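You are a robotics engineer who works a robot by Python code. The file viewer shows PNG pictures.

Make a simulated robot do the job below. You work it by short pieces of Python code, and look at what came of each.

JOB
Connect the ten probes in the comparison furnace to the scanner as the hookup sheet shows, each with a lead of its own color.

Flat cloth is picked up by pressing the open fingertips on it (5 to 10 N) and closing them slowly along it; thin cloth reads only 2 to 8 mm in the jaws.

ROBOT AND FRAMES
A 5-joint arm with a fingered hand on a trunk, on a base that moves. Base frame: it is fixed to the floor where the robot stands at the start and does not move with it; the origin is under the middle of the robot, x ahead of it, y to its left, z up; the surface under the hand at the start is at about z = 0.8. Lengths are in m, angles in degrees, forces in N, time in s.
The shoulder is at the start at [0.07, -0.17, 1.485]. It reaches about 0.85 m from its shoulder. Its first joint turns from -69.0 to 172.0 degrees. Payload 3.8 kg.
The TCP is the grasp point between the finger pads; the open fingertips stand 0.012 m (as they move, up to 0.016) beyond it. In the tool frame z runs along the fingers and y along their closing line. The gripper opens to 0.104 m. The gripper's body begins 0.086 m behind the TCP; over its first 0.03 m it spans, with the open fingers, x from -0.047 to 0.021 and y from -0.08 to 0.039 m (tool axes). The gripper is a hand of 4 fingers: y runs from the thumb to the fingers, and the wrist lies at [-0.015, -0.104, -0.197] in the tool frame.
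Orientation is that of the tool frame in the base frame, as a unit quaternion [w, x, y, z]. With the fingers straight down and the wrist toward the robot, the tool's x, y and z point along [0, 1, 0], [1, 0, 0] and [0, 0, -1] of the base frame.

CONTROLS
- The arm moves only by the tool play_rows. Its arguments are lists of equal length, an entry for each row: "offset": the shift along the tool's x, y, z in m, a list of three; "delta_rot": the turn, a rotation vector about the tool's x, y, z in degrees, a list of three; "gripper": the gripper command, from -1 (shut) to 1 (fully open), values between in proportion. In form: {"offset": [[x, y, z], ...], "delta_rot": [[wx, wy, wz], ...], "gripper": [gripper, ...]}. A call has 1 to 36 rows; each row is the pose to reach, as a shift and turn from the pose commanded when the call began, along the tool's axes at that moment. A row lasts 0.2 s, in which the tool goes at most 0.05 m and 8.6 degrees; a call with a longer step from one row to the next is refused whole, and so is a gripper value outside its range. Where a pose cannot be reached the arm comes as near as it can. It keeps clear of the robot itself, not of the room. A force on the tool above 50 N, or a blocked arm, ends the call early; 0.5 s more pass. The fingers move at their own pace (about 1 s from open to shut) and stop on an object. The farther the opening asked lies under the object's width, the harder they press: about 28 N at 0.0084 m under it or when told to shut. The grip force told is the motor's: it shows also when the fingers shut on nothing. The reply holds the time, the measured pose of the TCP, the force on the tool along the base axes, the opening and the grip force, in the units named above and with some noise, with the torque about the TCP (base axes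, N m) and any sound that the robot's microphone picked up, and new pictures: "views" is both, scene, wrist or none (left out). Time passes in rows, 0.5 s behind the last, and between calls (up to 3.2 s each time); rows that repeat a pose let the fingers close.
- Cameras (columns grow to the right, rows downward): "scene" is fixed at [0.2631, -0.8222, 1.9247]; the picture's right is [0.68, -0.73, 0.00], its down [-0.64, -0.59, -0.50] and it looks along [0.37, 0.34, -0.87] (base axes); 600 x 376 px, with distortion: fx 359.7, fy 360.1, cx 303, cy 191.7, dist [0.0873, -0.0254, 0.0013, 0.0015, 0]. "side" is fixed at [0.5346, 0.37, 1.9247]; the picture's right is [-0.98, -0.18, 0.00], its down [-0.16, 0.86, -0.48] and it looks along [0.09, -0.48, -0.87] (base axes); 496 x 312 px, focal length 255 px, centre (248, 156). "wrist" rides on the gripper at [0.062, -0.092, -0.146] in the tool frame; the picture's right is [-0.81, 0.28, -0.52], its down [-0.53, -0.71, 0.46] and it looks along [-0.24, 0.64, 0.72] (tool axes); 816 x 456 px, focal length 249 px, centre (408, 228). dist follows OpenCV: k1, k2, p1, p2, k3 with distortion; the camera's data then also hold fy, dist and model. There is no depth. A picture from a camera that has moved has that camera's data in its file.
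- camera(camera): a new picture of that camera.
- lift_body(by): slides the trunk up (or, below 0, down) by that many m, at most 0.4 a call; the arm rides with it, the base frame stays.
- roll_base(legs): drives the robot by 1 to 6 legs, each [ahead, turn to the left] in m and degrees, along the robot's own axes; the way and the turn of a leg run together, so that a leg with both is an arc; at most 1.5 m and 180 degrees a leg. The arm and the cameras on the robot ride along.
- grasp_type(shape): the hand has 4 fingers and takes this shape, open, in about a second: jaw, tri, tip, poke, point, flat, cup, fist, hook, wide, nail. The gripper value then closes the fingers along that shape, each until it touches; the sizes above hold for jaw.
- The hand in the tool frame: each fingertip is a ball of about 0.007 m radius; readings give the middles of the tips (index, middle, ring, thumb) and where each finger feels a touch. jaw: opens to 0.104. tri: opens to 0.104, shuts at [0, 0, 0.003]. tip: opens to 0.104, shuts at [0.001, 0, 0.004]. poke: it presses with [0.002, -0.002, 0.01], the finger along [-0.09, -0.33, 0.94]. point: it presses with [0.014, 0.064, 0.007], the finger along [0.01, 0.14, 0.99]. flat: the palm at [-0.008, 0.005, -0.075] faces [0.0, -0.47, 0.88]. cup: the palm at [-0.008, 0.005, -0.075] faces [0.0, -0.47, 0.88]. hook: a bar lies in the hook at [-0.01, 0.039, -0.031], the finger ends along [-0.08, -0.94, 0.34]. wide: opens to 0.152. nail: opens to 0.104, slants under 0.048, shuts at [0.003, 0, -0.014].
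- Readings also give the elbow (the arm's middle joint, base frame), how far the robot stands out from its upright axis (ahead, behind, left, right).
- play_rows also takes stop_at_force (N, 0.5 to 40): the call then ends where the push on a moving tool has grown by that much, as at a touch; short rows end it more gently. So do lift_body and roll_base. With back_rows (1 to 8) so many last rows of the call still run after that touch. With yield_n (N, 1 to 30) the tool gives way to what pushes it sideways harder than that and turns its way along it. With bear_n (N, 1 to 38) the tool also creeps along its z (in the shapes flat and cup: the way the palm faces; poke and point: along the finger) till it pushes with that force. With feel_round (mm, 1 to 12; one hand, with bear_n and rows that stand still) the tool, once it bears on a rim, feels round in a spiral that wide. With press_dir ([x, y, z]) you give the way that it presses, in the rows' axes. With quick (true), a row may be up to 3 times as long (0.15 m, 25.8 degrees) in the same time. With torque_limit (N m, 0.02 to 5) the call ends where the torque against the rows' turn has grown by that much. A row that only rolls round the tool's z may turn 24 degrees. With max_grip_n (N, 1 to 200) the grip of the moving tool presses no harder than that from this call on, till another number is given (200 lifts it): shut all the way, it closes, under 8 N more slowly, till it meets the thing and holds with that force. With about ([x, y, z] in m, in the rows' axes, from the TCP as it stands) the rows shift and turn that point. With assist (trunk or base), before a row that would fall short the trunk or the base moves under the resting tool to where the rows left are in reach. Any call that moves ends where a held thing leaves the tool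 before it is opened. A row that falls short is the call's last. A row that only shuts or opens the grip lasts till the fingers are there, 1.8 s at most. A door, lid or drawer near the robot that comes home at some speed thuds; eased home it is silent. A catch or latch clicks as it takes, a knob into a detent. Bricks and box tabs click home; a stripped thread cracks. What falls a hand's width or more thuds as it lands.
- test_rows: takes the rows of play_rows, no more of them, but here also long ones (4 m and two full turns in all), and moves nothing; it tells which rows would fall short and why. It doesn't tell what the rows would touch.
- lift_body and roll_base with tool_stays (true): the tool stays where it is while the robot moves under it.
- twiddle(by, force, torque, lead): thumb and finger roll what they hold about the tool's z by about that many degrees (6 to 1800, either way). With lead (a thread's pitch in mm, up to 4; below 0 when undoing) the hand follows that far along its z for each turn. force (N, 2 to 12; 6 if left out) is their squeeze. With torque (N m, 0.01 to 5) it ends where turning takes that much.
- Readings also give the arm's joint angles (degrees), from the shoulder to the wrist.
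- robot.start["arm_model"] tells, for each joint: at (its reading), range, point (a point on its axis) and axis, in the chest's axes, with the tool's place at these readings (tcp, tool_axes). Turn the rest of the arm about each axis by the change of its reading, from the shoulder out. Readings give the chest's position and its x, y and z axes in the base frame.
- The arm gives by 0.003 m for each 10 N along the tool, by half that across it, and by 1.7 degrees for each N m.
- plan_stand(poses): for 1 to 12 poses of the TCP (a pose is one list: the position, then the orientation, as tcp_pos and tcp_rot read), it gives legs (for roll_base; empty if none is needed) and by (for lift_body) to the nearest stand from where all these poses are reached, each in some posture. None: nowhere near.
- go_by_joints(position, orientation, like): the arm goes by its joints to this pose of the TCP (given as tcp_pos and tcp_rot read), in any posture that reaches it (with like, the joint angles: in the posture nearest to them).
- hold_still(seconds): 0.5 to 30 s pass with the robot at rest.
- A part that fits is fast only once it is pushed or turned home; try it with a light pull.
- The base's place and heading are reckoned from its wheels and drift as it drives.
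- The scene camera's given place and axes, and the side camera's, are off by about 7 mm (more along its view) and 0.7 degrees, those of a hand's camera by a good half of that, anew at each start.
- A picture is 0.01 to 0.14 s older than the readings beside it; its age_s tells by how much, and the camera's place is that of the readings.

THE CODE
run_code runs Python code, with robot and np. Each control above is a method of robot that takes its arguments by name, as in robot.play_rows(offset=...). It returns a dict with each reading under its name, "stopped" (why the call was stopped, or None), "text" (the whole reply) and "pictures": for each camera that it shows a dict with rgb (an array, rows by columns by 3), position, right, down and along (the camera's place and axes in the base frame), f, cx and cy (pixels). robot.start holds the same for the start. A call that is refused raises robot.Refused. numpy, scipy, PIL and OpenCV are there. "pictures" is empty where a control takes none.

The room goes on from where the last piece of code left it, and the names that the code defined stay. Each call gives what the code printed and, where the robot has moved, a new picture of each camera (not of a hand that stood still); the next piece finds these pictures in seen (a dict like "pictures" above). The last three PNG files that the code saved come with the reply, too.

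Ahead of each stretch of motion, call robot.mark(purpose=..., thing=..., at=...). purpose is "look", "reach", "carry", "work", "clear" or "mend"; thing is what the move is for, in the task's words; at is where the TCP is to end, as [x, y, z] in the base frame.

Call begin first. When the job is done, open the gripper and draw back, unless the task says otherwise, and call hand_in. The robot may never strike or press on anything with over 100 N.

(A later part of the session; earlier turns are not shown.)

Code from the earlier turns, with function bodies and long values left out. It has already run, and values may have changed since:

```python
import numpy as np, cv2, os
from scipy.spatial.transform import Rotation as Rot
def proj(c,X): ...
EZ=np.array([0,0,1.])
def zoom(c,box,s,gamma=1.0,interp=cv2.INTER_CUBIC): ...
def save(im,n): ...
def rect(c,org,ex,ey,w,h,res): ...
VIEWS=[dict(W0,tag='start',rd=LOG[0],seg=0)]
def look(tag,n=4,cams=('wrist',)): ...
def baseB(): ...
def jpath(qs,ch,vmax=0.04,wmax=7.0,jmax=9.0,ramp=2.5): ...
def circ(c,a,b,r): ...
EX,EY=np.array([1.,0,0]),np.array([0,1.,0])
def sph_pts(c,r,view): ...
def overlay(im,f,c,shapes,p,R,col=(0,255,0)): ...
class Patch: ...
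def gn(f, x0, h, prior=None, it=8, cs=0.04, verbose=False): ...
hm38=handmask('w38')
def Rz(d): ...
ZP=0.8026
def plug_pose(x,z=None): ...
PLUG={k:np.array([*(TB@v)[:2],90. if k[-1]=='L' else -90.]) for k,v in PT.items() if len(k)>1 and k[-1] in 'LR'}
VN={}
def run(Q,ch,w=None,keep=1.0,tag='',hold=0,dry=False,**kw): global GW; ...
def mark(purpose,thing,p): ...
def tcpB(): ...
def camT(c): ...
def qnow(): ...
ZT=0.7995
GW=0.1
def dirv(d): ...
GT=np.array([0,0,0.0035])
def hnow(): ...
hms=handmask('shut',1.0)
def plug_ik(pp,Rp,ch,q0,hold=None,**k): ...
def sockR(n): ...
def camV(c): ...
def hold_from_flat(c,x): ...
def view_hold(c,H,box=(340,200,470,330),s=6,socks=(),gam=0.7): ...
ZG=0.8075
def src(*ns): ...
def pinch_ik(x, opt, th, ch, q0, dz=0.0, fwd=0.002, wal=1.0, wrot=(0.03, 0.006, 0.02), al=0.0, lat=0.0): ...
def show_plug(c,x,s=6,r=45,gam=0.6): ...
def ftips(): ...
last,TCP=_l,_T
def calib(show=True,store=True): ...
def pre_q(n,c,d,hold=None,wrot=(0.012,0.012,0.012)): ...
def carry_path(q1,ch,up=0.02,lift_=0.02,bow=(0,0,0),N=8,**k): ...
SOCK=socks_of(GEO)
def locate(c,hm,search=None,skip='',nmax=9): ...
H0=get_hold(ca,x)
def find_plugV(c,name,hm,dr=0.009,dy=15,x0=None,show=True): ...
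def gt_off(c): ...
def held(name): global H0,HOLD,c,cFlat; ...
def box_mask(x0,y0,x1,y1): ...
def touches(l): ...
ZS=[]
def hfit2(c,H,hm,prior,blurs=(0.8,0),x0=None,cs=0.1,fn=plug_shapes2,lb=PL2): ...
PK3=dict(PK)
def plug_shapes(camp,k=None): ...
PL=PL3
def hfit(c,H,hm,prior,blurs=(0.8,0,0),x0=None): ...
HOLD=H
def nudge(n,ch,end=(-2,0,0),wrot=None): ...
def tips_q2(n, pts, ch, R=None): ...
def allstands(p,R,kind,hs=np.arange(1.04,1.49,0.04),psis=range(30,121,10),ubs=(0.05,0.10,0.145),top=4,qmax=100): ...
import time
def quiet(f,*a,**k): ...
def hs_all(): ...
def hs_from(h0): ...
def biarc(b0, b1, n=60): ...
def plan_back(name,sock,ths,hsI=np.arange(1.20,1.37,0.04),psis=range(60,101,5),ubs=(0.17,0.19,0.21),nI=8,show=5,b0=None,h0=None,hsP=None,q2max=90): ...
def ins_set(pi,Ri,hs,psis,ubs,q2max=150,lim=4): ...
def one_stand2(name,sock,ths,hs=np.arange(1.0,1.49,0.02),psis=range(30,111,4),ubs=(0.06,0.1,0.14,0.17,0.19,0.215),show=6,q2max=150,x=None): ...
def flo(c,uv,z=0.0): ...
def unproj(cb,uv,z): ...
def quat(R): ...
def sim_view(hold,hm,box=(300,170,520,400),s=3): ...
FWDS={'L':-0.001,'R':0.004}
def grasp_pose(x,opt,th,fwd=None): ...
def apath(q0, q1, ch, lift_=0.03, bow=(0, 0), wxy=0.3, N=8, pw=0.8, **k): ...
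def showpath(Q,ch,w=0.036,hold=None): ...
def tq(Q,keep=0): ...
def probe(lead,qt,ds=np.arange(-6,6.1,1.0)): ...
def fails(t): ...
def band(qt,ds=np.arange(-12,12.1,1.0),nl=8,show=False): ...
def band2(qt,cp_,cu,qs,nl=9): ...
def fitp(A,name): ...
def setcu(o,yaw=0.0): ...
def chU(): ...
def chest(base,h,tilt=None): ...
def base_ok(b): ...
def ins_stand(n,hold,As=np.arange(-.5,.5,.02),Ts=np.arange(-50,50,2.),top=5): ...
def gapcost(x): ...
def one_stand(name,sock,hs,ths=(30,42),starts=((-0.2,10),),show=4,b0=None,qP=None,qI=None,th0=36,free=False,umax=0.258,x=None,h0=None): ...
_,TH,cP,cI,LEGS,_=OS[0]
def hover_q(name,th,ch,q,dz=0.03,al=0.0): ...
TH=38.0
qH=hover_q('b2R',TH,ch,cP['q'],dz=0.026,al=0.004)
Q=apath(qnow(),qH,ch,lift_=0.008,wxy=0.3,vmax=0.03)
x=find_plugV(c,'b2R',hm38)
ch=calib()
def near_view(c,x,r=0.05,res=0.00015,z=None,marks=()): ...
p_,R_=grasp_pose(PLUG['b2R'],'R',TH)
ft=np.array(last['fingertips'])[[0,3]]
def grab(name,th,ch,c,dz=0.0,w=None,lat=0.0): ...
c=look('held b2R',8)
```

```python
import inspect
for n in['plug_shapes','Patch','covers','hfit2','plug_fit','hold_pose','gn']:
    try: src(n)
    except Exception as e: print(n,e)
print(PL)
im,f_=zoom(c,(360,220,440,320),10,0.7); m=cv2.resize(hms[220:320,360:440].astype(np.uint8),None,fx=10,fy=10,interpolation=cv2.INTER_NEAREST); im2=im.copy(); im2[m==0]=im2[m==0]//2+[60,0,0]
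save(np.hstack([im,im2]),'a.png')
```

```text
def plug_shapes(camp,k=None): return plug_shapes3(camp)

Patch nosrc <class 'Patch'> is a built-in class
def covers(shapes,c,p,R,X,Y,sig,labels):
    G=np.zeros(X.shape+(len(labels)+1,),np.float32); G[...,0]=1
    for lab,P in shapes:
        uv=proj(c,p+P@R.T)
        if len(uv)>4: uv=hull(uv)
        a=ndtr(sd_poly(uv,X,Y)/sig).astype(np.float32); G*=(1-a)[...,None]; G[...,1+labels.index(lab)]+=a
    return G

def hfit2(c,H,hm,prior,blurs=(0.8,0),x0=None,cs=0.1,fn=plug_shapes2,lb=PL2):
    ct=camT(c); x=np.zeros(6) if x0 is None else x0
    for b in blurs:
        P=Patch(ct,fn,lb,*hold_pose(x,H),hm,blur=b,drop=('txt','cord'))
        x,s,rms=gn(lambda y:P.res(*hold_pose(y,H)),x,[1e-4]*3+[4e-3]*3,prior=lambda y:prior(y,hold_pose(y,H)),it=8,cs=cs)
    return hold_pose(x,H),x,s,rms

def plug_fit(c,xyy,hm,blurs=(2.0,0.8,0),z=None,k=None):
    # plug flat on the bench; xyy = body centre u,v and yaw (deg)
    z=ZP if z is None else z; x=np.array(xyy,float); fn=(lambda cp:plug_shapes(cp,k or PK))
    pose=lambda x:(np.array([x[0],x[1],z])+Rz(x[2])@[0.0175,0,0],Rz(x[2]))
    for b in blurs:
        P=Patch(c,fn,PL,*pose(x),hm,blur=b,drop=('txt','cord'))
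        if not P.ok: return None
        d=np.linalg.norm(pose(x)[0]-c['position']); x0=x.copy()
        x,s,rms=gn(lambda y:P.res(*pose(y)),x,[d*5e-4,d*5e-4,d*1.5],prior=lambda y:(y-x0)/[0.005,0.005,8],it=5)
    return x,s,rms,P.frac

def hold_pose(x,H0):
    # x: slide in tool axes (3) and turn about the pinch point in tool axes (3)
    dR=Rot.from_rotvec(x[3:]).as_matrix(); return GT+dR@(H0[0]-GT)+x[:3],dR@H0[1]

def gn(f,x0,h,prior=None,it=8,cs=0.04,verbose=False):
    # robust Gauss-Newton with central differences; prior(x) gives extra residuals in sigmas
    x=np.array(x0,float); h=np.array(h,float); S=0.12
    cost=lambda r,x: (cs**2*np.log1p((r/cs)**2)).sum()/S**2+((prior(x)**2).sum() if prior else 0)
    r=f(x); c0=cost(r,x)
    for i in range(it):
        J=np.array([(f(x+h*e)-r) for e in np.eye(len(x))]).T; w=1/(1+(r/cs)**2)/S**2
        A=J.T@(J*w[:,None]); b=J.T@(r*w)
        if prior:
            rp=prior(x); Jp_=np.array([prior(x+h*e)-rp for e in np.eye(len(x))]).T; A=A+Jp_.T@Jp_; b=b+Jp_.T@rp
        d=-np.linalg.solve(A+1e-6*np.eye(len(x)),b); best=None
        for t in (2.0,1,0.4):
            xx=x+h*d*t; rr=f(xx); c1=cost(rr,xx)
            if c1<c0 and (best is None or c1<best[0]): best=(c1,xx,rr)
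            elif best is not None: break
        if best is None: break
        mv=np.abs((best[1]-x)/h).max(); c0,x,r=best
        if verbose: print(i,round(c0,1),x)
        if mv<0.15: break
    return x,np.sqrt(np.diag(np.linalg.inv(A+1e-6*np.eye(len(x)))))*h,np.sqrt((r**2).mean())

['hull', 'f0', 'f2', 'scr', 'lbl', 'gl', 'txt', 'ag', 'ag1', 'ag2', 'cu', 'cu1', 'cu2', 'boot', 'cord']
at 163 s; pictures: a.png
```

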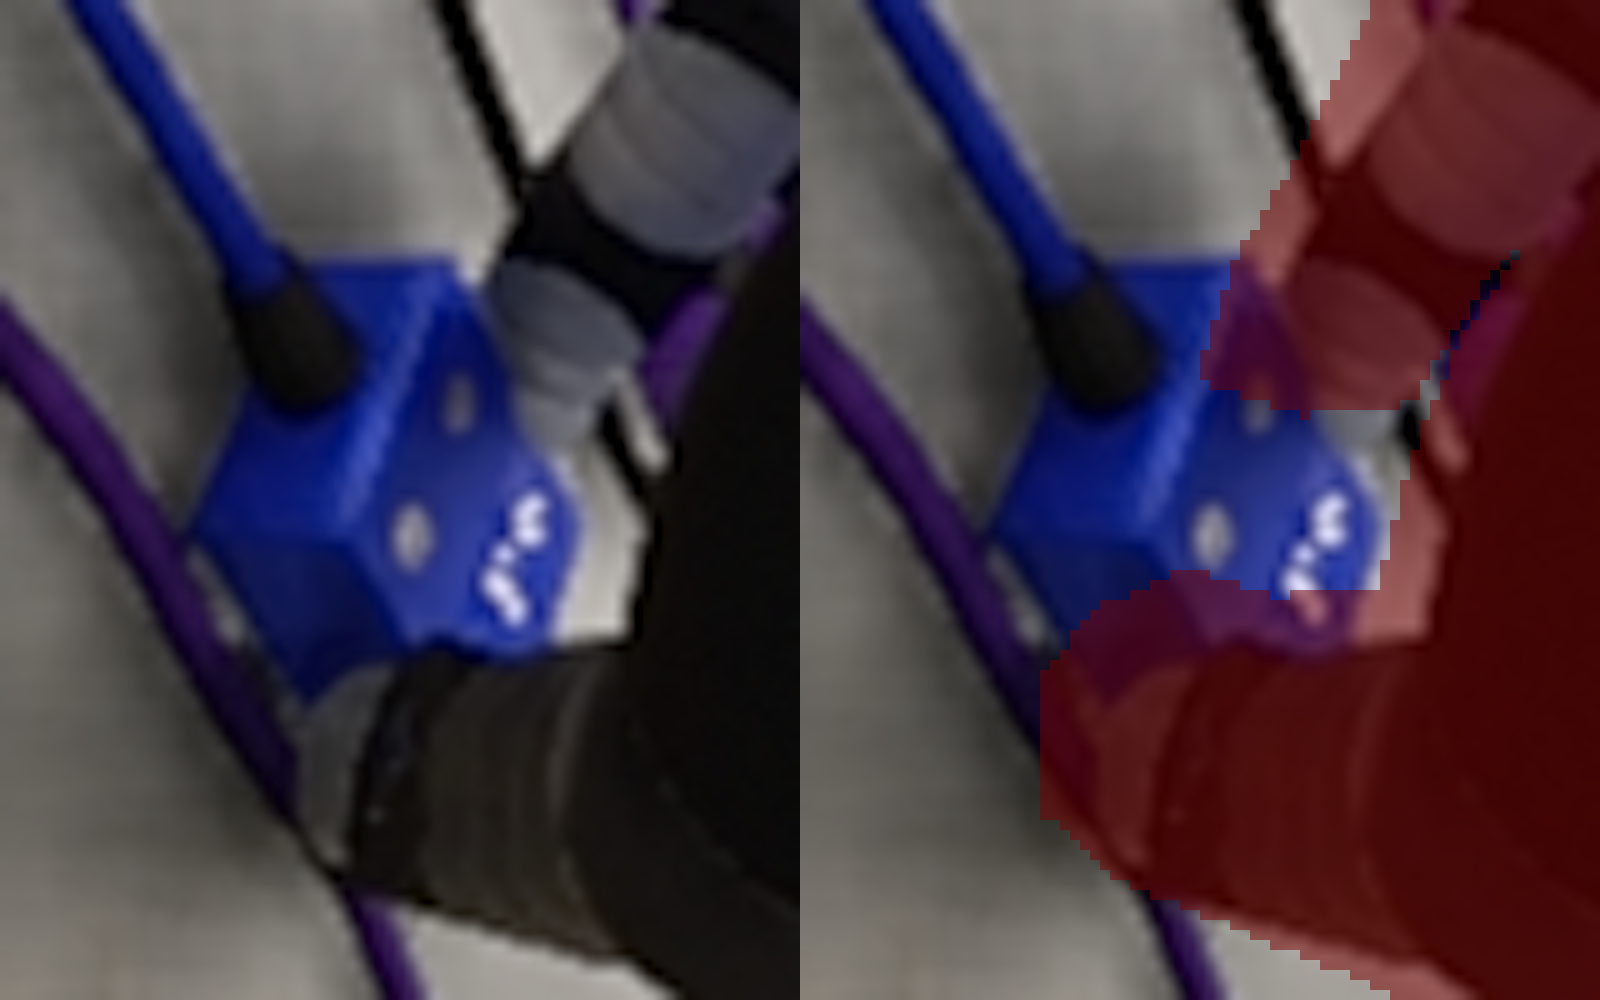

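```python
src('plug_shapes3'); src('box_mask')
def poly_mask(P):
    m=np.ones((456,816),np.uint8); cv2.fillPoly(m,[np.round((np.array(P)-0.5)*8).astype(np.int32)],0,cv2.LINE_8,3); return m
hmR=hms.copy(); hmR[215:325,375:440]=1
hmR=hmR*poly_mask([(440,326),(410,322),(396,313),(386,303),(387.5,290),(391.5,286.3),(397,284),(404,281.7),(411,283.7),(422,282),(422.5,271),(418.5,262),(420,256),(413,251),(407.5,248),(409.5,240),(412,232),(417,214),(440,214)])
def held(name,hm=None):
    global c,H0,HOLD,cFlat,ZS,HM
    HM=(hmR if name[-1]=='R' else hms) if hm is None else hm; ZS=[]
    cFlat=c; locate(c,HM*(1-box_mask(355,235,430,300))); x=find_plugV(c,name,HM,dr=0.003,dy=7.5); H0=HOLD=hold_from_flat(c,x); T=touches(c['rd'])
    print('pinch in plug axes',(H0[1].T@(GT-H0[0])*1000).round(1),'skew',round(float(np.degrees(np.arcsin(H0[1][1,0]))),1),'touches in plug',None if T is None else (((T-H0[0])@H0[1])*1000).round(1).tolist()); save(view_hold(c,H0,box=(360,225,450,320),s=8),'a.png')
held('b2R')
for sd in(1,):
    H,x,s,rms=hfit(c,H0,HM,lambda y,H:np.r_[y[:3]/0.004,y[3:]/0.15],blurs=(0.8,0,0)); print('free: shift',(H0[1].T@x[:3]*1000).round(2),'turn',np.degrees(H0[1].T@x[3:]).round(1),'sd',(s[:3]*1000).round(2),np.degrees(s[3:]).round(2),'tips',(H0[1].T@(H[0]+H[1]@[.0145,0,0]-H0[0]-H0[1]@[.0145,0,0])*1000).round(2),rms)
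ct=camT(c); r_=H0[1].T@(H0[0]-ct['position']); print('ray',(r_/np.linalg.norm(r_)).round(2))
```

```text
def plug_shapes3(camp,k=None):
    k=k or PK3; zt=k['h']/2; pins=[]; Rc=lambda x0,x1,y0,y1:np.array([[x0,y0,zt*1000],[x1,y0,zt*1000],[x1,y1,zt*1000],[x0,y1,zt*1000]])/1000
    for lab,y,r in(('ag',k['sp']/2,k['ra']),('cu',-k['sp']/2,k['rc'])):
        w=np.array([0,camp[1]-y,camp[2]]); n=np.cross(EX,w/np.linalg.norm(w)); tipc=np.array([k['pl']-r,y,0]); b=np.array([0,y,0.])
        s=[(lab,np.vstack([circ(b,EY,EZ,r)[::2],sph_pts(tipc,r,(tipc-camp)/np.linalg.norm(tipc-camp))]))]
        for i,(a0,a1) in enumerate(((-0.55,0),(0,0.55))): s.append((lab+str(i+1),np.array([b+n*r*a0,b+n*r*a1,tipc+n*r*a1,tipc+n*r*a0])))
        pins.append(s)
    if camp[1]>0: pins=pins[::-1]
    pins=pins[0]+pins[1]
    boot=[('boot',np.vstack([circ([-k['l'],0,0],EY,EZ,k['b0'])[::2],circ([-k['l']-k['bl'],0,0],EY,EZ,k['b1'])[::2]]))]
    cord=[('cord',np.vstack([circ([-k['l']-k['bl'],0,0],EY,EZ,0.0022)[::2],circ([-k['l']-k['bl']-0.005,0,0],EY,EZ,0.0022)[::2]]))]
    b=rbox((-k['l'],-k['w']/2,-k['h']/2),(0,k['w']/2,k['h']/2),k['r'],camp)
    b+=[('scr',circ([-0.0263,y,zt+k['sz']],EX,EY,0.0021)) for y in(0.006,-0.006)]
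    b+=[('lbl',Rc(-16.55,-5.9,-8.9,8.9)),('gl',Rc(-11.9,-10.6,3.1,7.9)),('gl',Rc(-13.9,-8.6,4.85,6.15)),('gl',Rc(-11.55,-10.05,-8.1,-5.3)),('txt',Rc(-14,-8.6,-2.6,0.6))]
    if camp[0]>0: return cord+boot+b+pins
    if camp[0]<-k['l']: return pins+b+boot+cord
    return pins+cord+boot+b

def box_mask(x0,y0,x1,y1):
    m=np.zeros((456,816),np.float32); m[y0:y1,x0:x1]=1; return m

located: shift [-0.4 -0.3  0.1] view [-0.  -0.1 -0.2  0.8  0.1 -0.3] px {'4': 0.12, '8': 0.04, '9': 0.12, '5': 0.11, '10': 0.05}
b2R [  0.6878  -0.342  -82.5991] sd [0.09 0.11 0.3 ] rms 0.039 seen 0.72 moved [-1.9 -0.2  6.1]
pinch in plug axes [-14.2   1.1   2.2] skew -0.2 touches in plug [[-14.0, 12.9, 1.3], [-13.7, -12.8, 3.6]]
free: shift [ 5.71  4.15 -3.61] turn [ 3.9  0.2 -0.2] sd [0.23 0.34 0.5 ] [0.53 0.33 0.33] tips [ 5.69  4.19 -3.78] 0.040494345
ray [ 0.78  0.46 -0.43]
at 163 s; pictures: a.png
```

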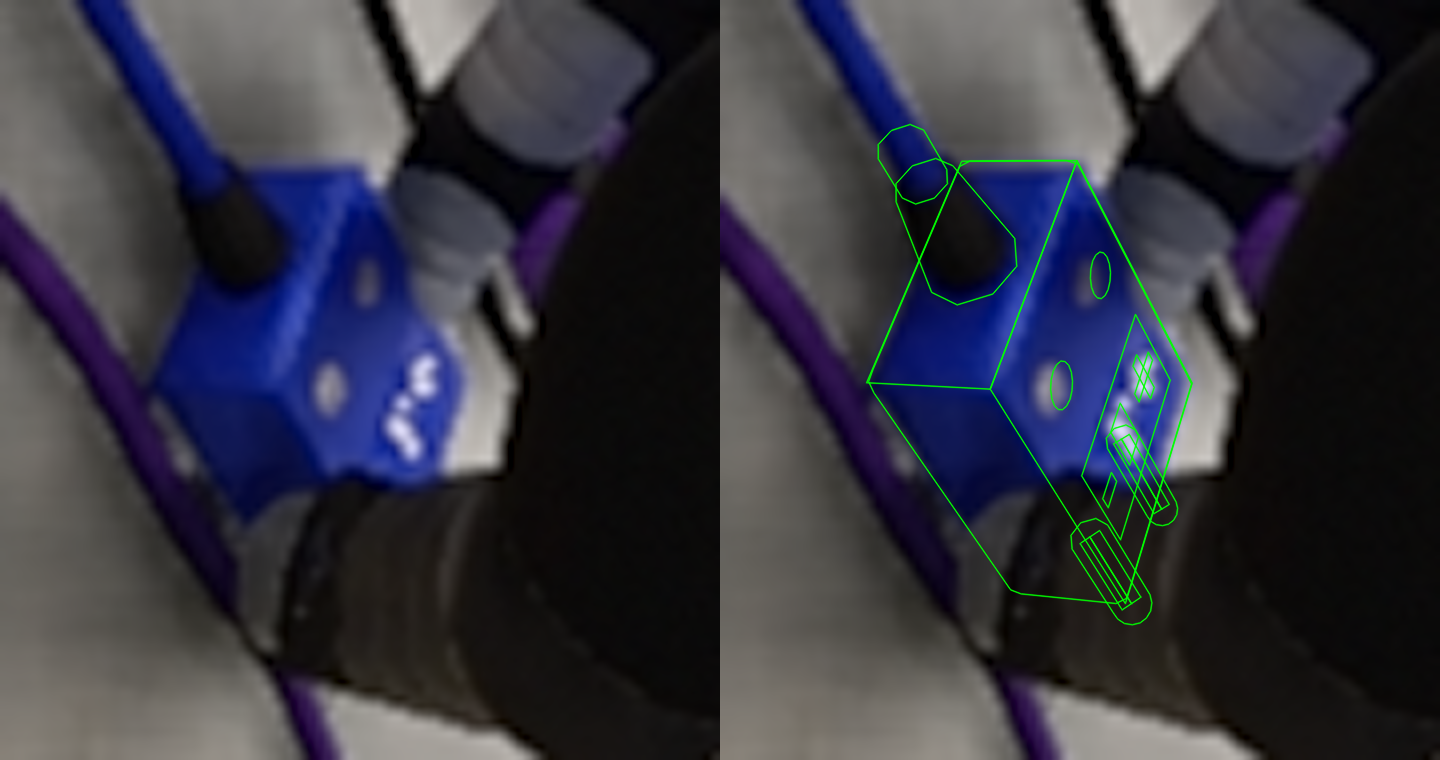

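```python
print(PK3,ZP,ZT); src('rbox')
cS=[v for v in VIEWS if v['tag']=='stand b2R'][-1]; cH=[v for v in VIEWS if v['tag']=='hover b2R'][-1]
VN[[i for i,v in enumerate(VIEWS) if v is cS][0]]=np.zeros(6)
def showV(c,x,s=6,r=45,gam=0.6):
    cb=camV(c); u=proj(cb,[x[0],x[1],ZP]); x0=int(np.clip(u[0]-r*1.1,0,816-2.2*r)); y0=int(np.clip(u[1]-r*1.1,0,456-2.2*r))
    im,f_=zoom(cb,(x0,y0,x0+int(2.2*r),y0+int(2.2*r)),s,gam); p,R=plug_pose(x); overlay(im,f_,cb,plug_shapes(R.T@(cb['position']-p)),p,R,(255,0,0)); return im
xy=find_plugV(cS,'y1R',hm38); xb=find_plugV(cS,'b2R',hm38); xy2=find_plugV(cH,'y1R',hm38,x0=xy); x2=find_plugV(cS,'y2R',hm38)
save(np.vstack([np.hstack([showV(cS,xy,6,65),showV(cS,xb,6,65)]),np.hstack([showV(cH,xy2,10,39)[:858,:858],showV(cS,x2,10,39)[:858,:858]])]),'a.png')
```

```text
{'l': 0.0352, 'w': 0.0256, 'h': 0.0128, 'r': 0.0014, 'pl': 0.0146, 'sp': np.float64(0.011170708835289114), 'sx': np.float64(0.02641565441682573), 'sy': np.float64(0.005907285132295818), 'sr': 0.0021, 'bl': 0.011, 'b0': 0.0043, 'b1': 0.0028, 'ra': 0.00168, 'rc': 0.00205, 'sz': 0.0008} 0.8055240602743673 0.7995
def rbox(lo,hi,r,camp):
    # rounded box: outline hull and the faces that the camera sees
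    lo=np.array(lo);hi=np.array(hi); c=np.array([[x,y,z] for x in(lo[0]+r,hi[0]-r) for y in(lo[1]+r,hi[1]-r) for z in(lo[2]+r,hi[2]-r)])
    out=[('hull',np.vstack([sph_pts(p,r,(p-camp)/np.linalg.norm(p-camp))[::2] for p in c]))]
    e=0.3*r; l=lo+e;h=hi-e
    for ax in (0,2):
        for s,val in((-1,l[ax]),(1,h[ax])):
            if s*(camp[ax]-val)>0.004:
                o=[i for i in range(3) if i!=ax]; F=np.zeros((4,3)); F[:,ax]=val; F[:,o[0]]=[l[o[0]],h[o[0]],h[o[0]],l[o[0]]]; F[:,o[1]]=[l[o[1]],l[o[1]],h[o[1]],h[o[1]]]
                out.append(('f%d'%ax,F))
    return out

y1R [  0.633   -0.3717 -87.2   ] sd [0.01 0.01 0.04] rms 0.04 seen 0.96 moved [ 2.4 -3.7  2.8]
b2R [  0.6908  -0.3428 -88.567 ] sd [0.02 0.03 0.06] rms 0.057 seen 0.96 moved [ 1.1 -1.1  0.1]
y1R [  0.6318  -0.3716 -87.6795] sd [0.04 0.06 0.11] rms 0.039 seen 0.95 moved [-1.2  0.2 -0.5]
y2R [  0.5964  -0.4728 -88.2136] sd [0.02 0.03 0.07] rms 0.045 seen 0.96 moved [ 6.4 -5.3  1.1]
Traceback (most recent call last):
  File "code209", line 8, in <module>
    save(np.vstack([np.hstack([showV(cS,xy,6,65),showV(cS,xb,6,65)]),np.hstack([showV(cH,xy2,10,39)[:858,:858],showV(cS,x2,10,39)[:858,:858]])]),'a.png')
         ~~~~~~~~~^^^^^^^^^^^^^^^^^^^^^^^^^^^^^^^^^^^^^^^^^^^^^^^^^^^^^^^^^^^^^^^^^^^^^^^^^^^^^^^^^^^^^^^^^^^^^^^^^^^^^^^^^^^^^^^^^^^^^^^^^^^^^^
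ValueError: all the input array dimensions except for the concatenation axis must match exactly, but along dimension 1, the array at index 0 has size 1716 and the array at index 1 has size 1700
at 163 s; pictures: none, as the robot has not moved
```

```python
def tile(ims,n=2,s=800): ims=[cv2.resize(i,(s,s),interpolation=cv2.INTER_AREA) for i in ims]; return np.vstack([np.hstack(ims[i:i+n]) for i in range(0,len(ims),n)])
save(tile([showV(cS,xy,7,55),showV(cS,xb,8,45),showV(cH,xy2,10,39),showV(cS,x2,10,39)]),'a.png')
```

```text
at 163 s; pictures: a.png
```

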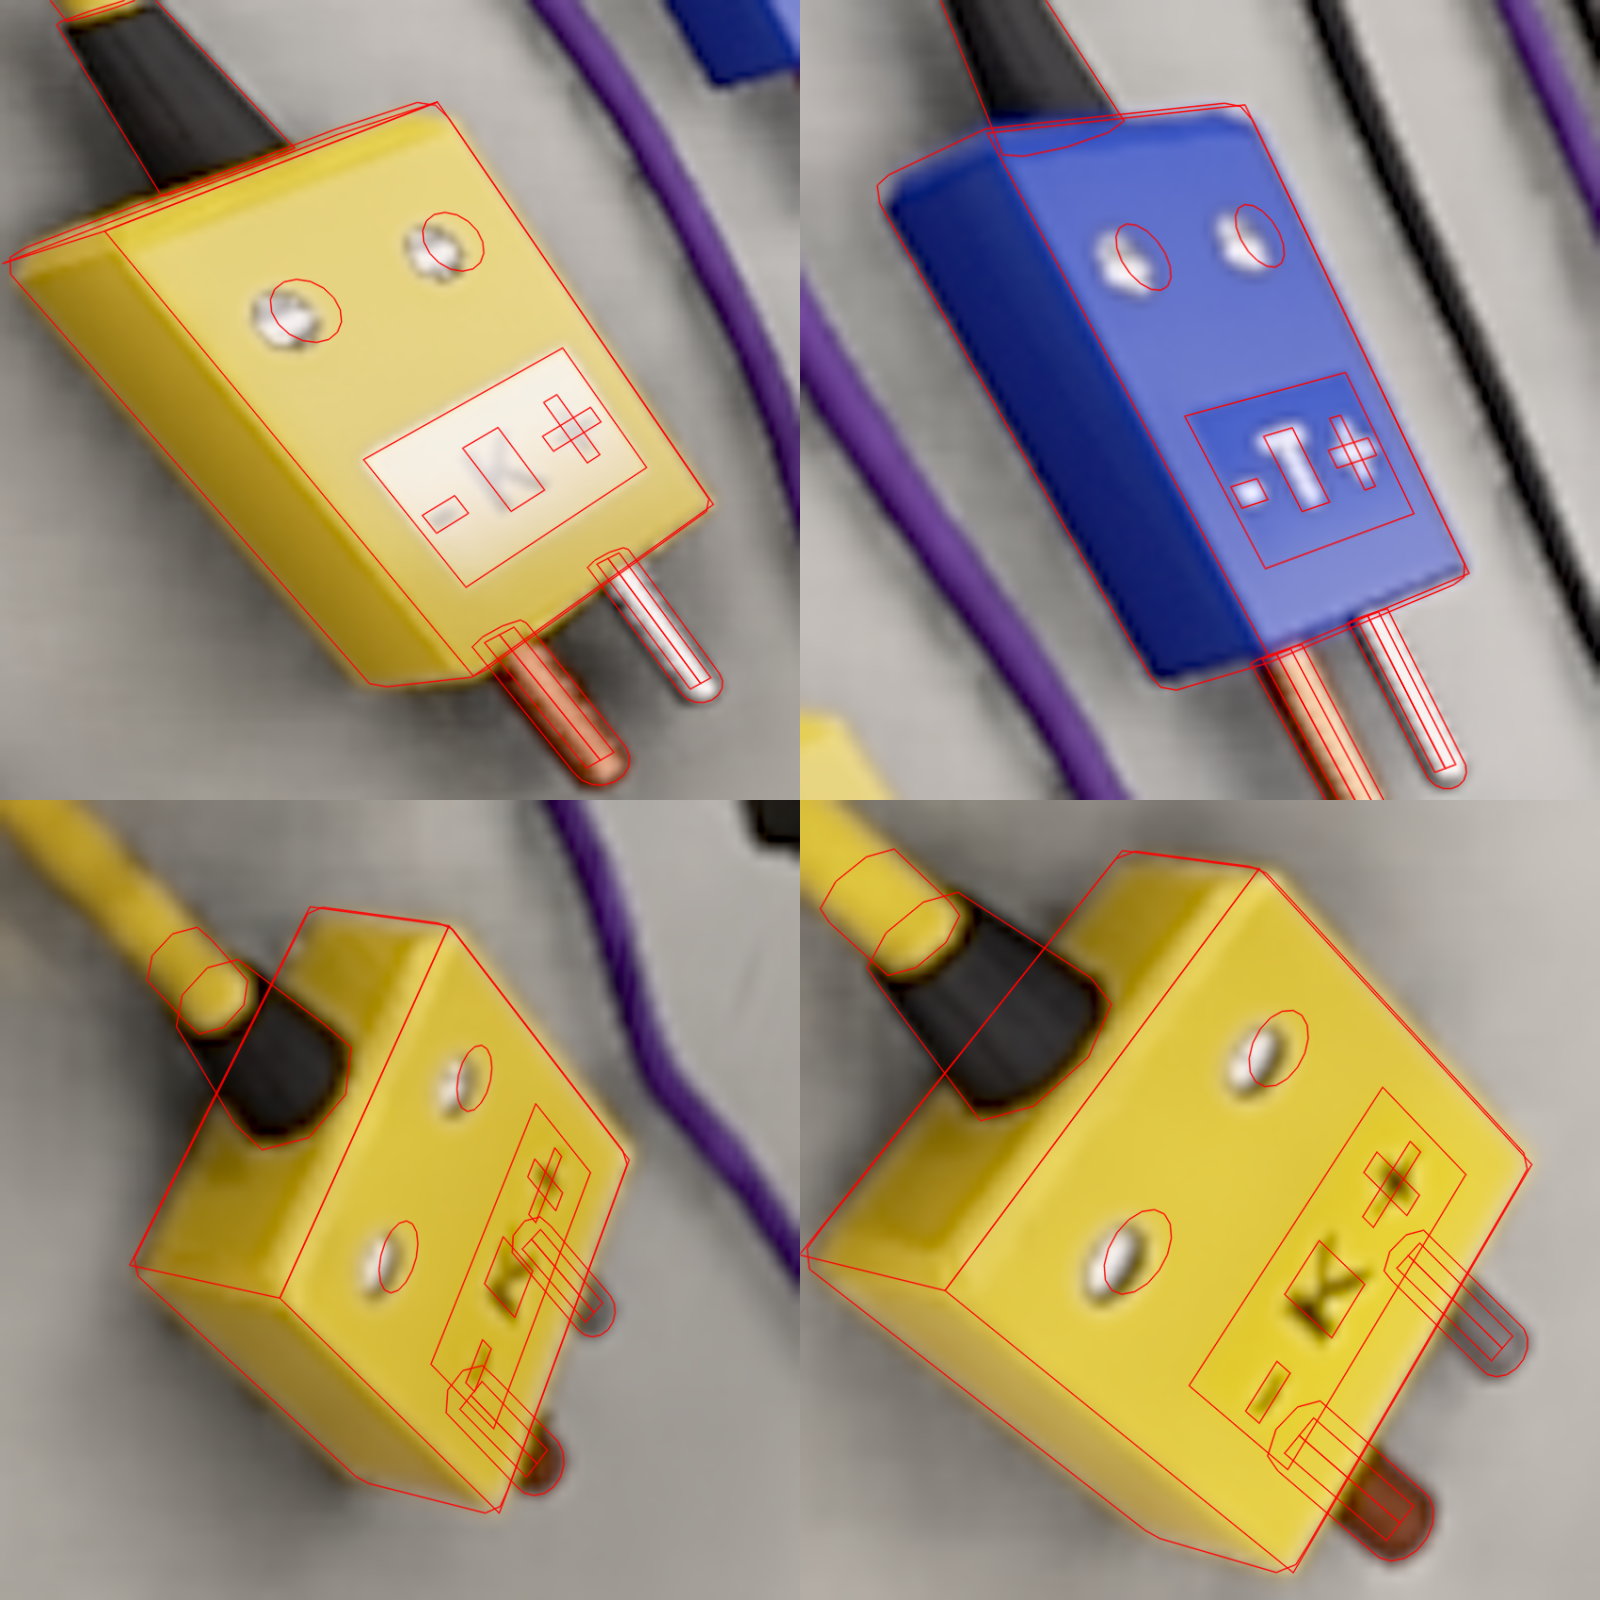

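```python
PK4=dict(l=0.035,w=0.0254,h=0.0127,c=0.002,d=0.001,pl=0.0146,sp=0.01117,sx=0.0263,sy=0.0059,sr=0.0018,sz=0.0002,bl=0.011,b0=0.0042,b1=0.0027,ra=0.00168,rc=0.00205,gx=0.0,gy=0.0)
PL4=['hull','f0','f2','ct','cs','scr','lbl','gl','txt','ag','ag1','ag2','cu','cu1','cu2','boot','cord']
def plug_shapes4(camp,k=None):
    k=k or PK4; zt=k['h']/2; pins=[]; Rc=lambda x0,x1,y0,y1:np.array([[x0,y0,zt*1000],[x1,y0,zt*1000],[x1,y1,zt*1000],[x0,y1,zt*1000]])/1000+[k['gx'],k['gy'],0]
    for lab,y,r in(('ag',k['sp']/2,k['ra']),('cu',-k['sp']/2,k['rc'])):
        w=np.array([0,camp[1]-y,camp[2]]); n=np.cross(EX,w/np.linalg.norm(w)); tipc=np.array([k['pl']-r,y,0]); b=np.array([0,y,0.])
        s=[(lab,np.vstack([circ(b,EY,EZ,r)[::2],sph_pts(tipc,r,(tipc-camp)/np.linalg.norm(tipc-camp))]))]
        for i,(a0,a1) in enumerate(((-0.55,0),(0,0.55))): s.append((lab+str(i+1),np.array([b+n*r*a0,b+n*r*a1,tipc+n*r*a1,tipc+n*r*a0])))
        pins.append(s)
    if camp[1]>0: pins=pins[::-1]
    pins=pins[0]+pins[1]; l,W,c_,d=k['l'],k['w']/2,k['c'],k['d']
    boot=[('boot',np.vstack([circ([-l,0,0],EY,EZ,k['b0']),circ([-l-k['bl'],0,0],EY,EZ,k['b1'])]))]
    cord=[('cord',np.vstack([circ([-l-k['bl'],0,0],EY,EZ,0.0022),circ([-l-k['bl']-0.005,0,0],EY,EZ,0.0022)[::2]]))]
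    ring=lambda x,i:np.array([[x,W-i,zt-i],[x,-W+i,zt-i],[x,-W+i,-zt+i],[x,W-i,-zt+i]]); A,B,C_=ring(0,0),ring(-l+c_,0),ring(-l,d)
    b=[('hull',np.vstack([A,B,C_])),('f2',np.array([A[0],A[1],B[1],B[0]]))]; sd=(0,3) if camp[1]>0 else (1,2)
    if (camp-B[0])@[-d,0,c_]>0: b.append(('ct',np.array([B[0],B[1],C_[1],C_[0]])))
    if (camp-B[sd[0]])@[-d,c_*np.sign(camp[1]),0]>0: b.append(('cs',np.array([B[sd[0]],B[sd[1]],C_[sd[1]],C_[sd[0]]])))
    if camp[0]>0.004: b.append(('f0',A))
    if camp[0]<-l-0.004: b.append(('f0',C_))
    b+=[('scr',circ([-k['sx'],y,zt+k['sz']],EX,EY,k['sr'])) for y in(k['sy'],-k['sy'])]
    b+=[('lbl',Rc(-16.55,-5.9,-8.9,8.9)),('gl',Rc(-11.9,-10.6,3.1,7.9)),('gl',Rc(-13.9,-8.6,4.85,6.15)),('gl',Rc(-11.55,-10.05,-8.1,-5.3)),('txt',Rc(-14,-8.6,-2.6,0.6))]
    if camp[0]>0: return cord+boot+b+pins
    if camp[0]<-l: return pins+b+boot+cord
    return pins+cord+boot+b
FV=[(cS,xy),(cS,xb),(cH,xy2),(cS,x2),(cH,np.array([0.6897,-0.3418,-88.7]))]; keys=['l','w','h','c','d','sx','sy','sr','sz','bl','b0','b1','gx','gy','pl']; K=dict(PK4); t0=time.time()
X=np.r_[[PK4[k] for k in keys],np.concatenate([np.r_[x,0] for _,x in FV])]; X0=X.copy(); nk=len(keys)
posef=lambda y:(np.array([y[0],y[1],ZP+y[3]])+Rz(y[2])@[0.0175,0,0],Rz(y[2]))
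for it in range(2):
    Ps=[Patch(camV(cc),lambda cp:plug_shapes4(cp,K),PL4,*posef(X[nk+4*i:nk+4*i+4]),hm38,blur=0,drop=('txt','cord')) for i,(cc,_) in enumerate(FV)]; cache={}
    def f(x):
        K.update(zip(keys,x[:nk])); out=[]
        for i,P in enumerate(Ps):
            key=(i,x[:nk].tobytes(),x[nk+4*i:nk+4*i+4].tobytes())
            if key not in cache: cache[key]=P.res(*posef(x[nk+4*i:nk+4*i+4]))
            out.append(cache[key])
        return np.concatenate(out)
    sd=np.r_[[0.0003,0.00015,0.0003],[0.001]*(nk-3),[0.003,0.003,3,0.0005]*len(FV)]
    X,s,rms=gn(f,X,np.r_[[1e-4]*nk,[1e-4,1e-4,0.2,1e-4]*len(FV)],prior=lambda x:(x-X0)/sd*2,it=4,cs=0.08); print({k:round(v*1000,2) for k,v in zip(keys,X)},X[nk+3::4]*1000,rms,time.time()-t0)
```

```text
{'l': np.float64(34.68), 'w': np.float64(25.31), 'h': np.float64(12.29), 'c': np.float64(2.14), 'd': np.float64(1.58), 'sx': np.float64(25.46), 'sy': np.float64(6.09), 'sr': np.float64(1.94), 'sz': np.float64(-0.73), 'bl': np.float64(10.97), 'b0': np.float64(4.31), 'b1': np.float64(2.91), 'gx': np.float64(0.61), 'gy': np.float64(0.29), 'pl': np.float64(15.86)} [-0.422  -0.8231  0.8065  0.4809 -0.0335] 0.038642894 63.59747576713562
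{'l': np.float64(34.66), 'w': np.float64(25.31), 'h': np.float64(12.26), 'c': np.float64(2.15), 'd': np.float64(1.62), 'sx': np.float64(25.49), 'sy': np.float64(6.08), 'sr': np.float64(1.92), 'sz': np.float64(-0.78), 'bl': np.float64(10.93), 'b0': np.float64(4.29), 'b1': np.float64(2.91), 'gx': np.float64(0.64), 'gy': np.float64(0.3), 'pl': np.float64(15.87)} [-0.4221 -0.6909  0.7138  0.616   0.1142] 0.03896185 106.42358946800232
at 163 s; pictures: none, as the robot has not moved
```

```python
K.update(zip(keys,X[:nk]))
def showV(c,pose,s=6,r=45,gam=0.6,k=None):
    cb=camV(c); p,R=pose; u=proj(cb,p+R@[-0.014,0,0]); x0=int(np.clip(u[0]-r*1.1,0,816-2.2*r)); y0=int(np.clip(u[1]-r*1.1,0,456-2.2*r))
    im,f_=zoom(cb,(x0,y0,x0+int(2.2*r),y0+int(2.2*r)),s,gam); overlay(im,f_,cb,plug_shapes4(R.T@(cb['position']-p),k),p,R,(255,0,0)); return im
save(tile([showV(FV[i][0],posef(X[nk+4*i:nk+4*i+4]),s_,r_,k=K) for i,s_,r_ in((0,7,55),(1,8,45),(2,10,39),(4,13,30))]),'a.png')
```

```text
at 163 s; pictures: a.png
```

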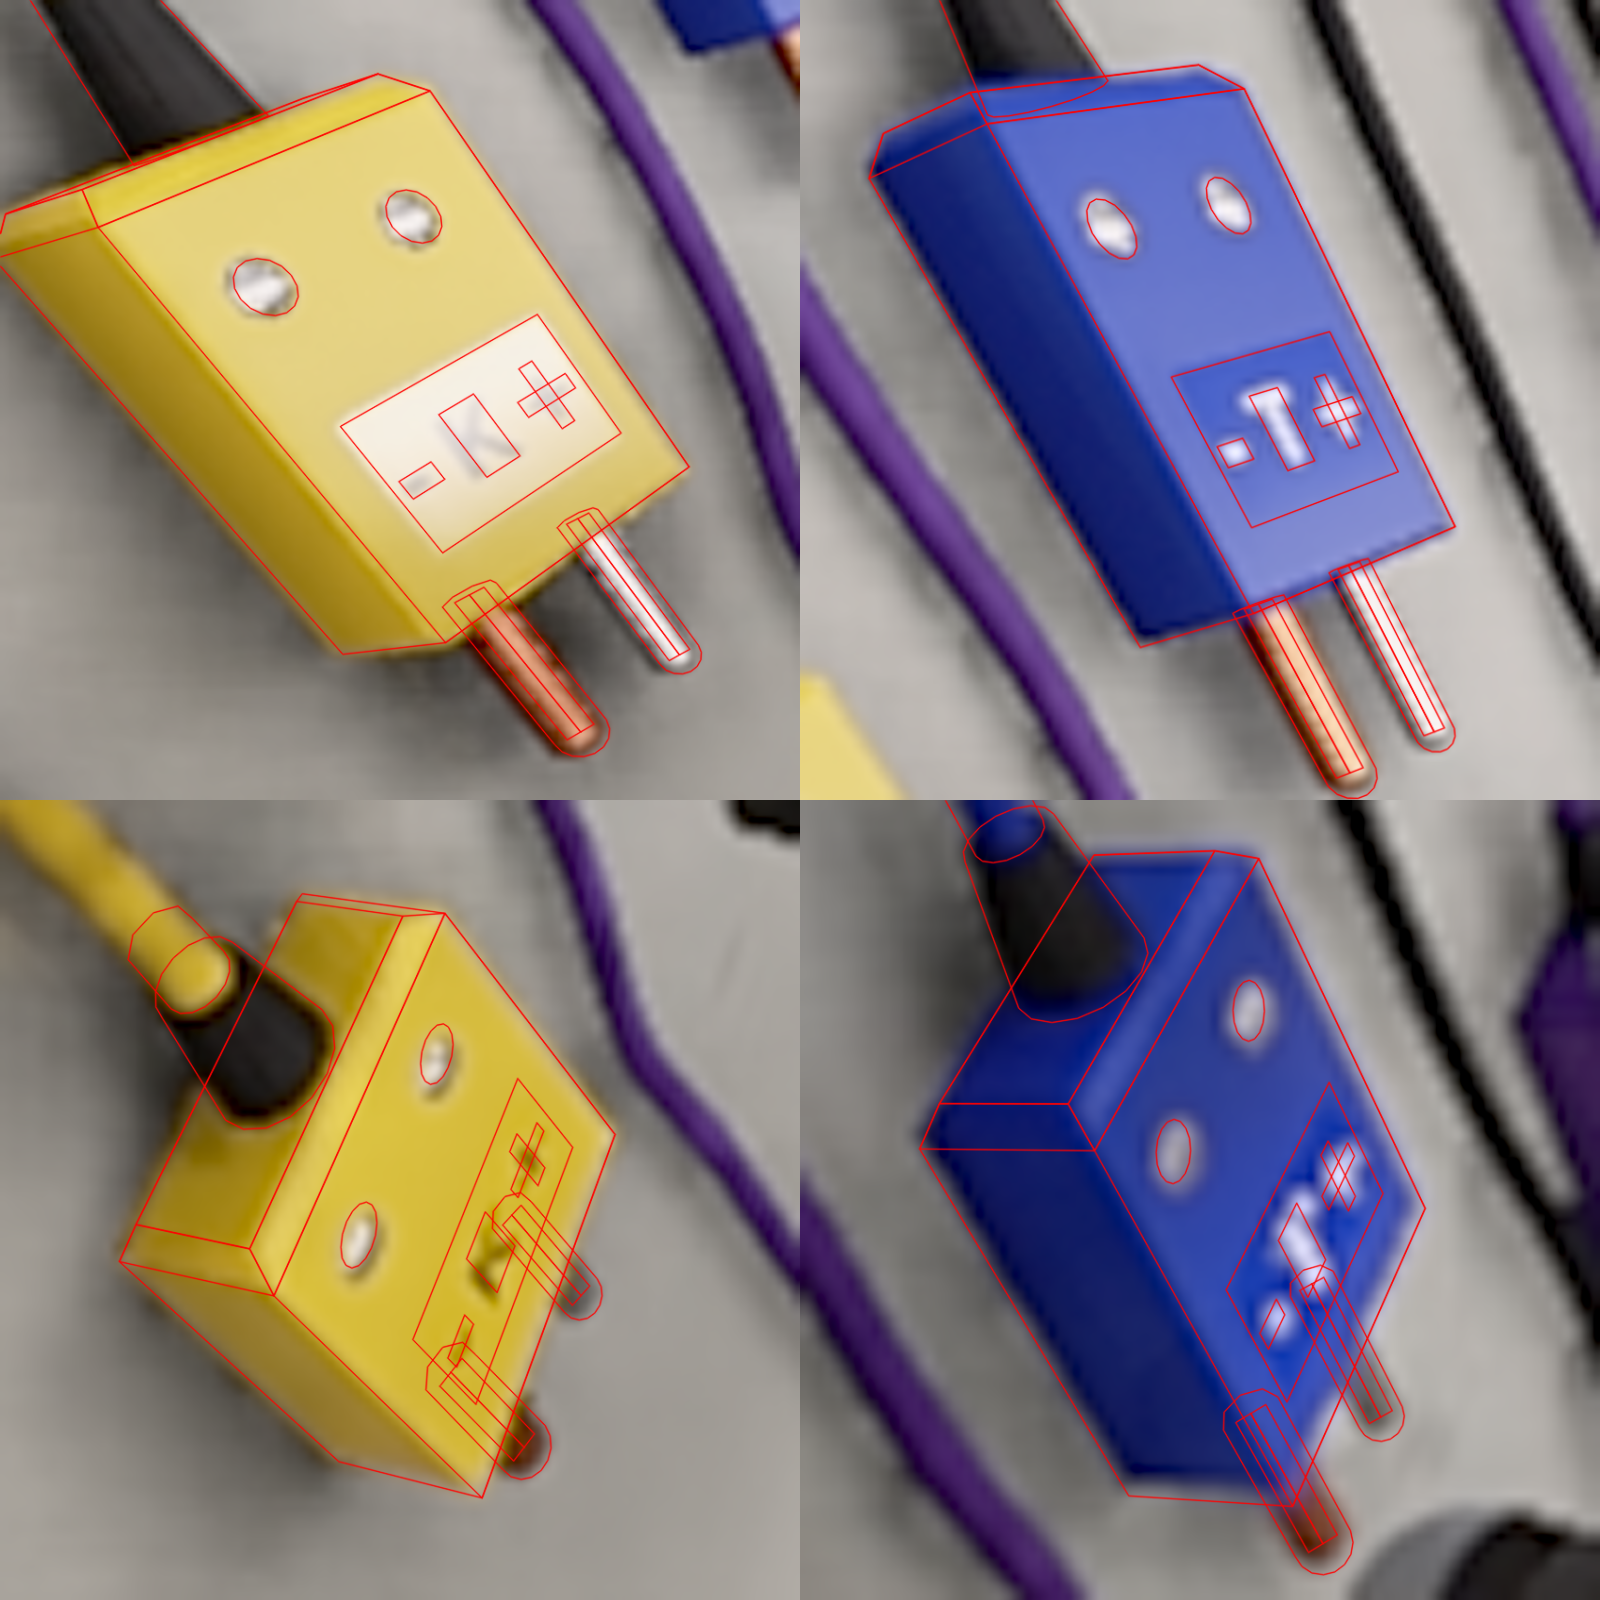

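```python
def plug_shapes4(camp,k=None):
    k=k or PK4; zt=k['h']/2; pins=[]; Rc=lambda x0,x1,y0,y1:np.array([[x0,y0,zt*1000],[x1,y0,zt*1000],[x1,y1,zt*1000],[x0,y1,zt*1000]])/1000+[k['gx'],k['gy'],0]
    for lab,y,r in(('ag',k['sp']/2,k['ra']),('cu',-k['sp']/2,k['rc'])):
        w=np.array([0,camp[1]-y,camp[2]]); n=np.cross(EX,w/np.linalg.norm(w)); tipc=np.array([k['pl']-r,y,0]); b=np.array([0,y,0.])
        s=[(lab,np.vstack([circ(b,EY,EZ,r)[::2],sph_pts(tipc,r,(tipc-camp)/np.linalg.norm(tipc-camp))]))]
        for i,(a0,a1) in enumerate(((-0.55,0),(0,0.55))): s.append((lab+str(i+1),np.array([b+n*r*a0,b+n*r*a1,tipc+n*r*a1,tipc+n*r*a0])))
        pins.append(s)
    if camp[1]>0: pins=pins[::-1]
    pins=pins[0]+pins[1]; l,W,c_,d=k['l'],k['w']/2,k['c'],k['d']
    boot=[('boot',np.vstack([circ([-l,0,0],EY,EZ,k['b0']),circ([-l-k['bl'],0,0],EY,EZ,k['b1'])]))]
    cord=[('cord',np.vstack([circ([-l-k['bl'],0,0],EY,EZ,0.0022),circ([-l-k['bl']-0.005,0,0],EY,EZ,0.0022)[::2]]))]
    ring=lambda x,i,j:np.array([[x,W-j,zt-i],[x,-W+j,zt-i],[x,-W+j,-zt+i],[x,W-j,-zt+i]]); A,B,C_=ring(0,0,0),ring(-l+c_,0,0),ring(-l,d,k['dy'])
    b=[('hull',np.vstack([A,B,C_])),('f2',np.array([A[0],A[1],B[1],B[0]]))]
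    if (camp-B[0])@[-d,0,c_]>0: b.append(('ct',np.array([B[0],B[1],C_[1],C_[0]])))
    if camp[0]>0.004: b.append(('f0',A))
    if camp[0]<-l-0.004: b.append(('f0',C_))
    b+=[('scr',circ([-k['sx'],y,zt+k['sz']],EX,EY,k['sr'])) for y in(k['sy'],-k['sy'])]
    b+=[('lbl',Rc(-16.55,-5.9,-8.9,8.9)),('gl',Rc(-11.9,-10.6,3.1,7.9)),('gl',Rc(-13.9,-8.6,4.85,6.15)),('gl',Rc(-11.55,-10.05,-8.1,-5.3)),('txt',Rc(-14,-8.6,-2.6,0.6))]
    if camp[0]>0: return cord+boot+b+pins
    if camp[0]<-l: return pins+b+boot+cord
    return pins+cord+boot+b
PL4=[l for l in PL4 if l!='cs']; K['dy']=0.0003; K['l']=0.0343; poses0=X[nk:].copy(); keys=['l','w','h','c','d','dy','sx','sz','bl','gx','gy','pl']; nk=len(keys); X=np.r_[[K[k] for k in keys],poses0]; X0=X.copy(); t0=time.time()
Ps=[Patch(camV(cc),lambda cp:plug_shapes4(cp,K),PL4,*posef(X[nk+4*i:nk+4*i+4]),hm38,blur=0,drop=('txt','cord')) for i,(cc,_) in enumerate(FV)]; cache={}
sd=np.r_[[0.001,0.0002,0.0004],[0.001]*(nk-3),[0.003,0.003,3,0.0005]*len(FV)]
X,s,rms=gn(f,X,np.r_[[1e-4]*nk,[1e-4,1e-4,0.2,1e-4]*len(FV)],prior=lambda x:(x-X0)/sd*2,it=4,cs=0.08); K.update(zip(keys,X[:nk])); print({k:round(float(v)*1000,2) for k,v in K.items()},X[nk+3::4]*1000,rms,time.time()-t0)
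PK4=dict(K); pri=lambda y,H:np.r_[y[:3]/0.004,y[3:]/0.15]
H,x,s,rms=hfit2(c,H0,HM,pri,blurs=(0.8,0,0),cs=0.08,fn=plug_shapes4,lb=PL4); print('free: shift',(H0[1].T@x[:3]*1000).round(2),'turn',np.degrees(H0[1].T@x[3:]).round(1),'sd',(s[:3]*1000).round(2),np.degrees(s[3:]).round(2),rms)
```

```text
{'l': 34.55, 'w': 25.32, 'h': 12.2, 'c': 2.14, 'd': 1.51, 'pl': 15.95, 'sp': 11.17, 'sx': 25.49, 'sy': 6.08, 'sr': 1.92, 'sz': -0.8, 'bl': 11.14, 'b0': 4.29, 'b1': 2.91, 'ra': 1.68, 'rc': 2.05, 'gx': 0.69, 'gy': 0.32, 'dy': 1.35} [-0.5065 -0.7835  1.1997  0.9207  0.1063] 0.03879367 43.80812382698059
free: shift [-0.7  -0.22  0.25] turn [-2.1 -0.2 -1.1] sd [0.14 0.18 0.28] [0.48 0.27 0.3 ] 0.035335325
at 163 s; pictures: none, as the robot has not moved
```

```python
def plug_shapes(camp,k=None): return plug_shapes4(camp)
PL=PL4
def held(name,hm=None):
    global c,H0,HOLD,cFlat,ZS,HM,TP0_,DEP
    HM=(hmR if name[-1]=='R' else hms) if hm is None else hm; ZS=[]; DEP=[]
    cFlat=c; locate(c,HM*(1-box_mask(355,235,430,300))); x=find_plugV(c,name,HM,dr=0.003,dy=7.5); H0=HOLD=hold_from_flat(c,x); T=touches(c['rd']); TP0_=(T.mean(0)-H0[0])@H0[1]
    print('pinch in plug axes',(H0[1].T@(GT-H0[0])*1000).round(1),'skew',round(float(np.degrees(np.arcsin(H0[1][1,0]))),1),'touches in plug',(((T-H0[0])@H0[1])*1000).round(1).tolist()); save(view_hold(c,H0,box=(360,225,450,320),s=8),'a.png')
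def hold_R(c,wide=False,hm=None):
    global HOLD
    hm=HM if hm is None else hm; ct=camT(c); cp=ct['position']; T=touches(c['rd']); M=T.mean(0) if T is not None else GT; sd=np.array([0.001,0.0004,0.0008]); ref=TP0_*[1,0.3,1]
    xof=lambda H:np.r_[(H[0]-GT)-(H[1]@H0[1].T)@(H0[0]-GT),Rot.from_matrix(H[1]@H0[1].T).as_rotvec()]
    def along(H):
        r_=H[1].T@(M-cp); r_/=np.linalg.norm(r_); e=(M-H[0])@H[1]-ref; return (e*r_/sd**2).sum()/((r_/sd)**2).sum(),e
    pri=lambda y,H:np.r_[along(H)[0]/0.00005,along(H)[1]/0.002,(H0[1].T@y[3:])/[0.012,0.08,0.1]]
    H,x,s,rms=hfit(c,H0,hm,pri,x0=xof(HOLD),blurs=(1.5,0.8,0))
    if wide or rms>0.06:
        for d in([0,6,0],[0,-6,0],[0,0,7],[0,0,-7]):
            x0=xof(HOLD); x0[3:]+=H0[1]@np.radians(d); f_=hfit(c,H0,hm,pri,x0=x0,blurs=(1.2,0.6,0))
            if f_[3]<rms: H,x,s,rms=f_
    old=HOLD; HOLD=H; tip=lambda H:H[0]+H[1]@[.0145,0,0]
    print('touch mid moved in plug',(along(H)[1]*1000).round(2),'turn from flat',np.degrees(H0[1].T@x[3:]).round(1),'rms',round(float(rms),3),'tips moved',(old[1].T@(tip(HOLD)-tip(old))*1000).round(2),'touch line',None if T is None else np.degrees(((T[0]-T[1])@H[1])[[0,2]]/0.0255).round(1))
held('b2R'); hold_R(c); HOLD=H0
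cI=dict(cI,b=baseB(),h=hnow()); ch=calib(); q,e,rv=plug_ik(SOCK['6']-[0.0145,0,0],sockR('6'),ch,cI['q'],wrot=(0.012,0.025,0.025)); print('at socket',q.round(),rv.round(1)); cI['q']=q
for d in(-0.035,-0.02,-0.0145,-0.007,0): print(d,plug_ik(SOCK['6']+[d,0,0],sockR('6'),ch,q,wrot=(0.012,0.025,0.025))[2].round(1))
qT,rv=pre_q('6',cI,(-0.03,0,0.004)); Q=carry_path(qT,ch,up=0.025,lift_=0.03); showpath(Q,ch,0.025,HOLD)
```

```text
located: shift [-0.  0.  0.] view [-0.  -0.1 -0.2  0.8  0.1 -0.3] px {'4': 0.12, '8': 0.04, '9': 0.12, '5': 0.11, '10': 0.05}
b2R [  0.688   -0.3416 -82.8296] sd [0.08 0.09 0.3 ] rms 0.037 seen 0.71 moved [-1.7  0.2  5.9]
pinch in plug axes [-13.8   0.9   2.2] skew -0.4 touches in plug [[-13.7, 12.7, 1.3], [-13.3, -13.0, 3.6]]
touch mid moved in plug [-0.01  0.01  0.  ] turn from flat [-0.9  0.2 -0.7] rms 0.036 tips moved [-0.   -0.5  -0.09] touch line [-1.5 -4.2]
calib dp [ 1.6 -2.3  1.8] dr [ 0.  -0.3 -0.1] err 2.9 bias [-0.2 -0.1  1.3 -0.9 -0.1]
at socket [-27.  60.  68. -17.  33.] [-0.2  0.  -0. ]
-0.035 [-1.4  0.2 -0. ]
-0.02 [-0.6  0.1 -0. ]
-0.0145 [-0.2  0.  -0. ]
-0.007 [ 0.3 -0.   0. ]
0 [ 0.8 -0.1  0. ]
[[0.7, -0.32, 0.83], [0.74, -0.28, 0.85], [0.77, -0.25, 0.86], [0.79, -0.22, 0.87], [0.81, -0.19, 0.87], [0.83, -0.16, 0.86], [0.85, -0.14, 0.86], [0.86, -0.13, 0.85]]
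[[-27.0, 41.0, 99.0, -105.0, 80.0], [-28.0, 51.0, 99.0, -88.0, 64.0], [-32.0, 59.0, 93.0, -63.0, 50.0], [-32.0, 62.0, 80.0, -31.0, 39.0]]
16 rows gear 0.021 scanner bench 0.017 arm 0.17 max gap 0.005
at 163 s; pictures: scene, wrist, side, a.png
```

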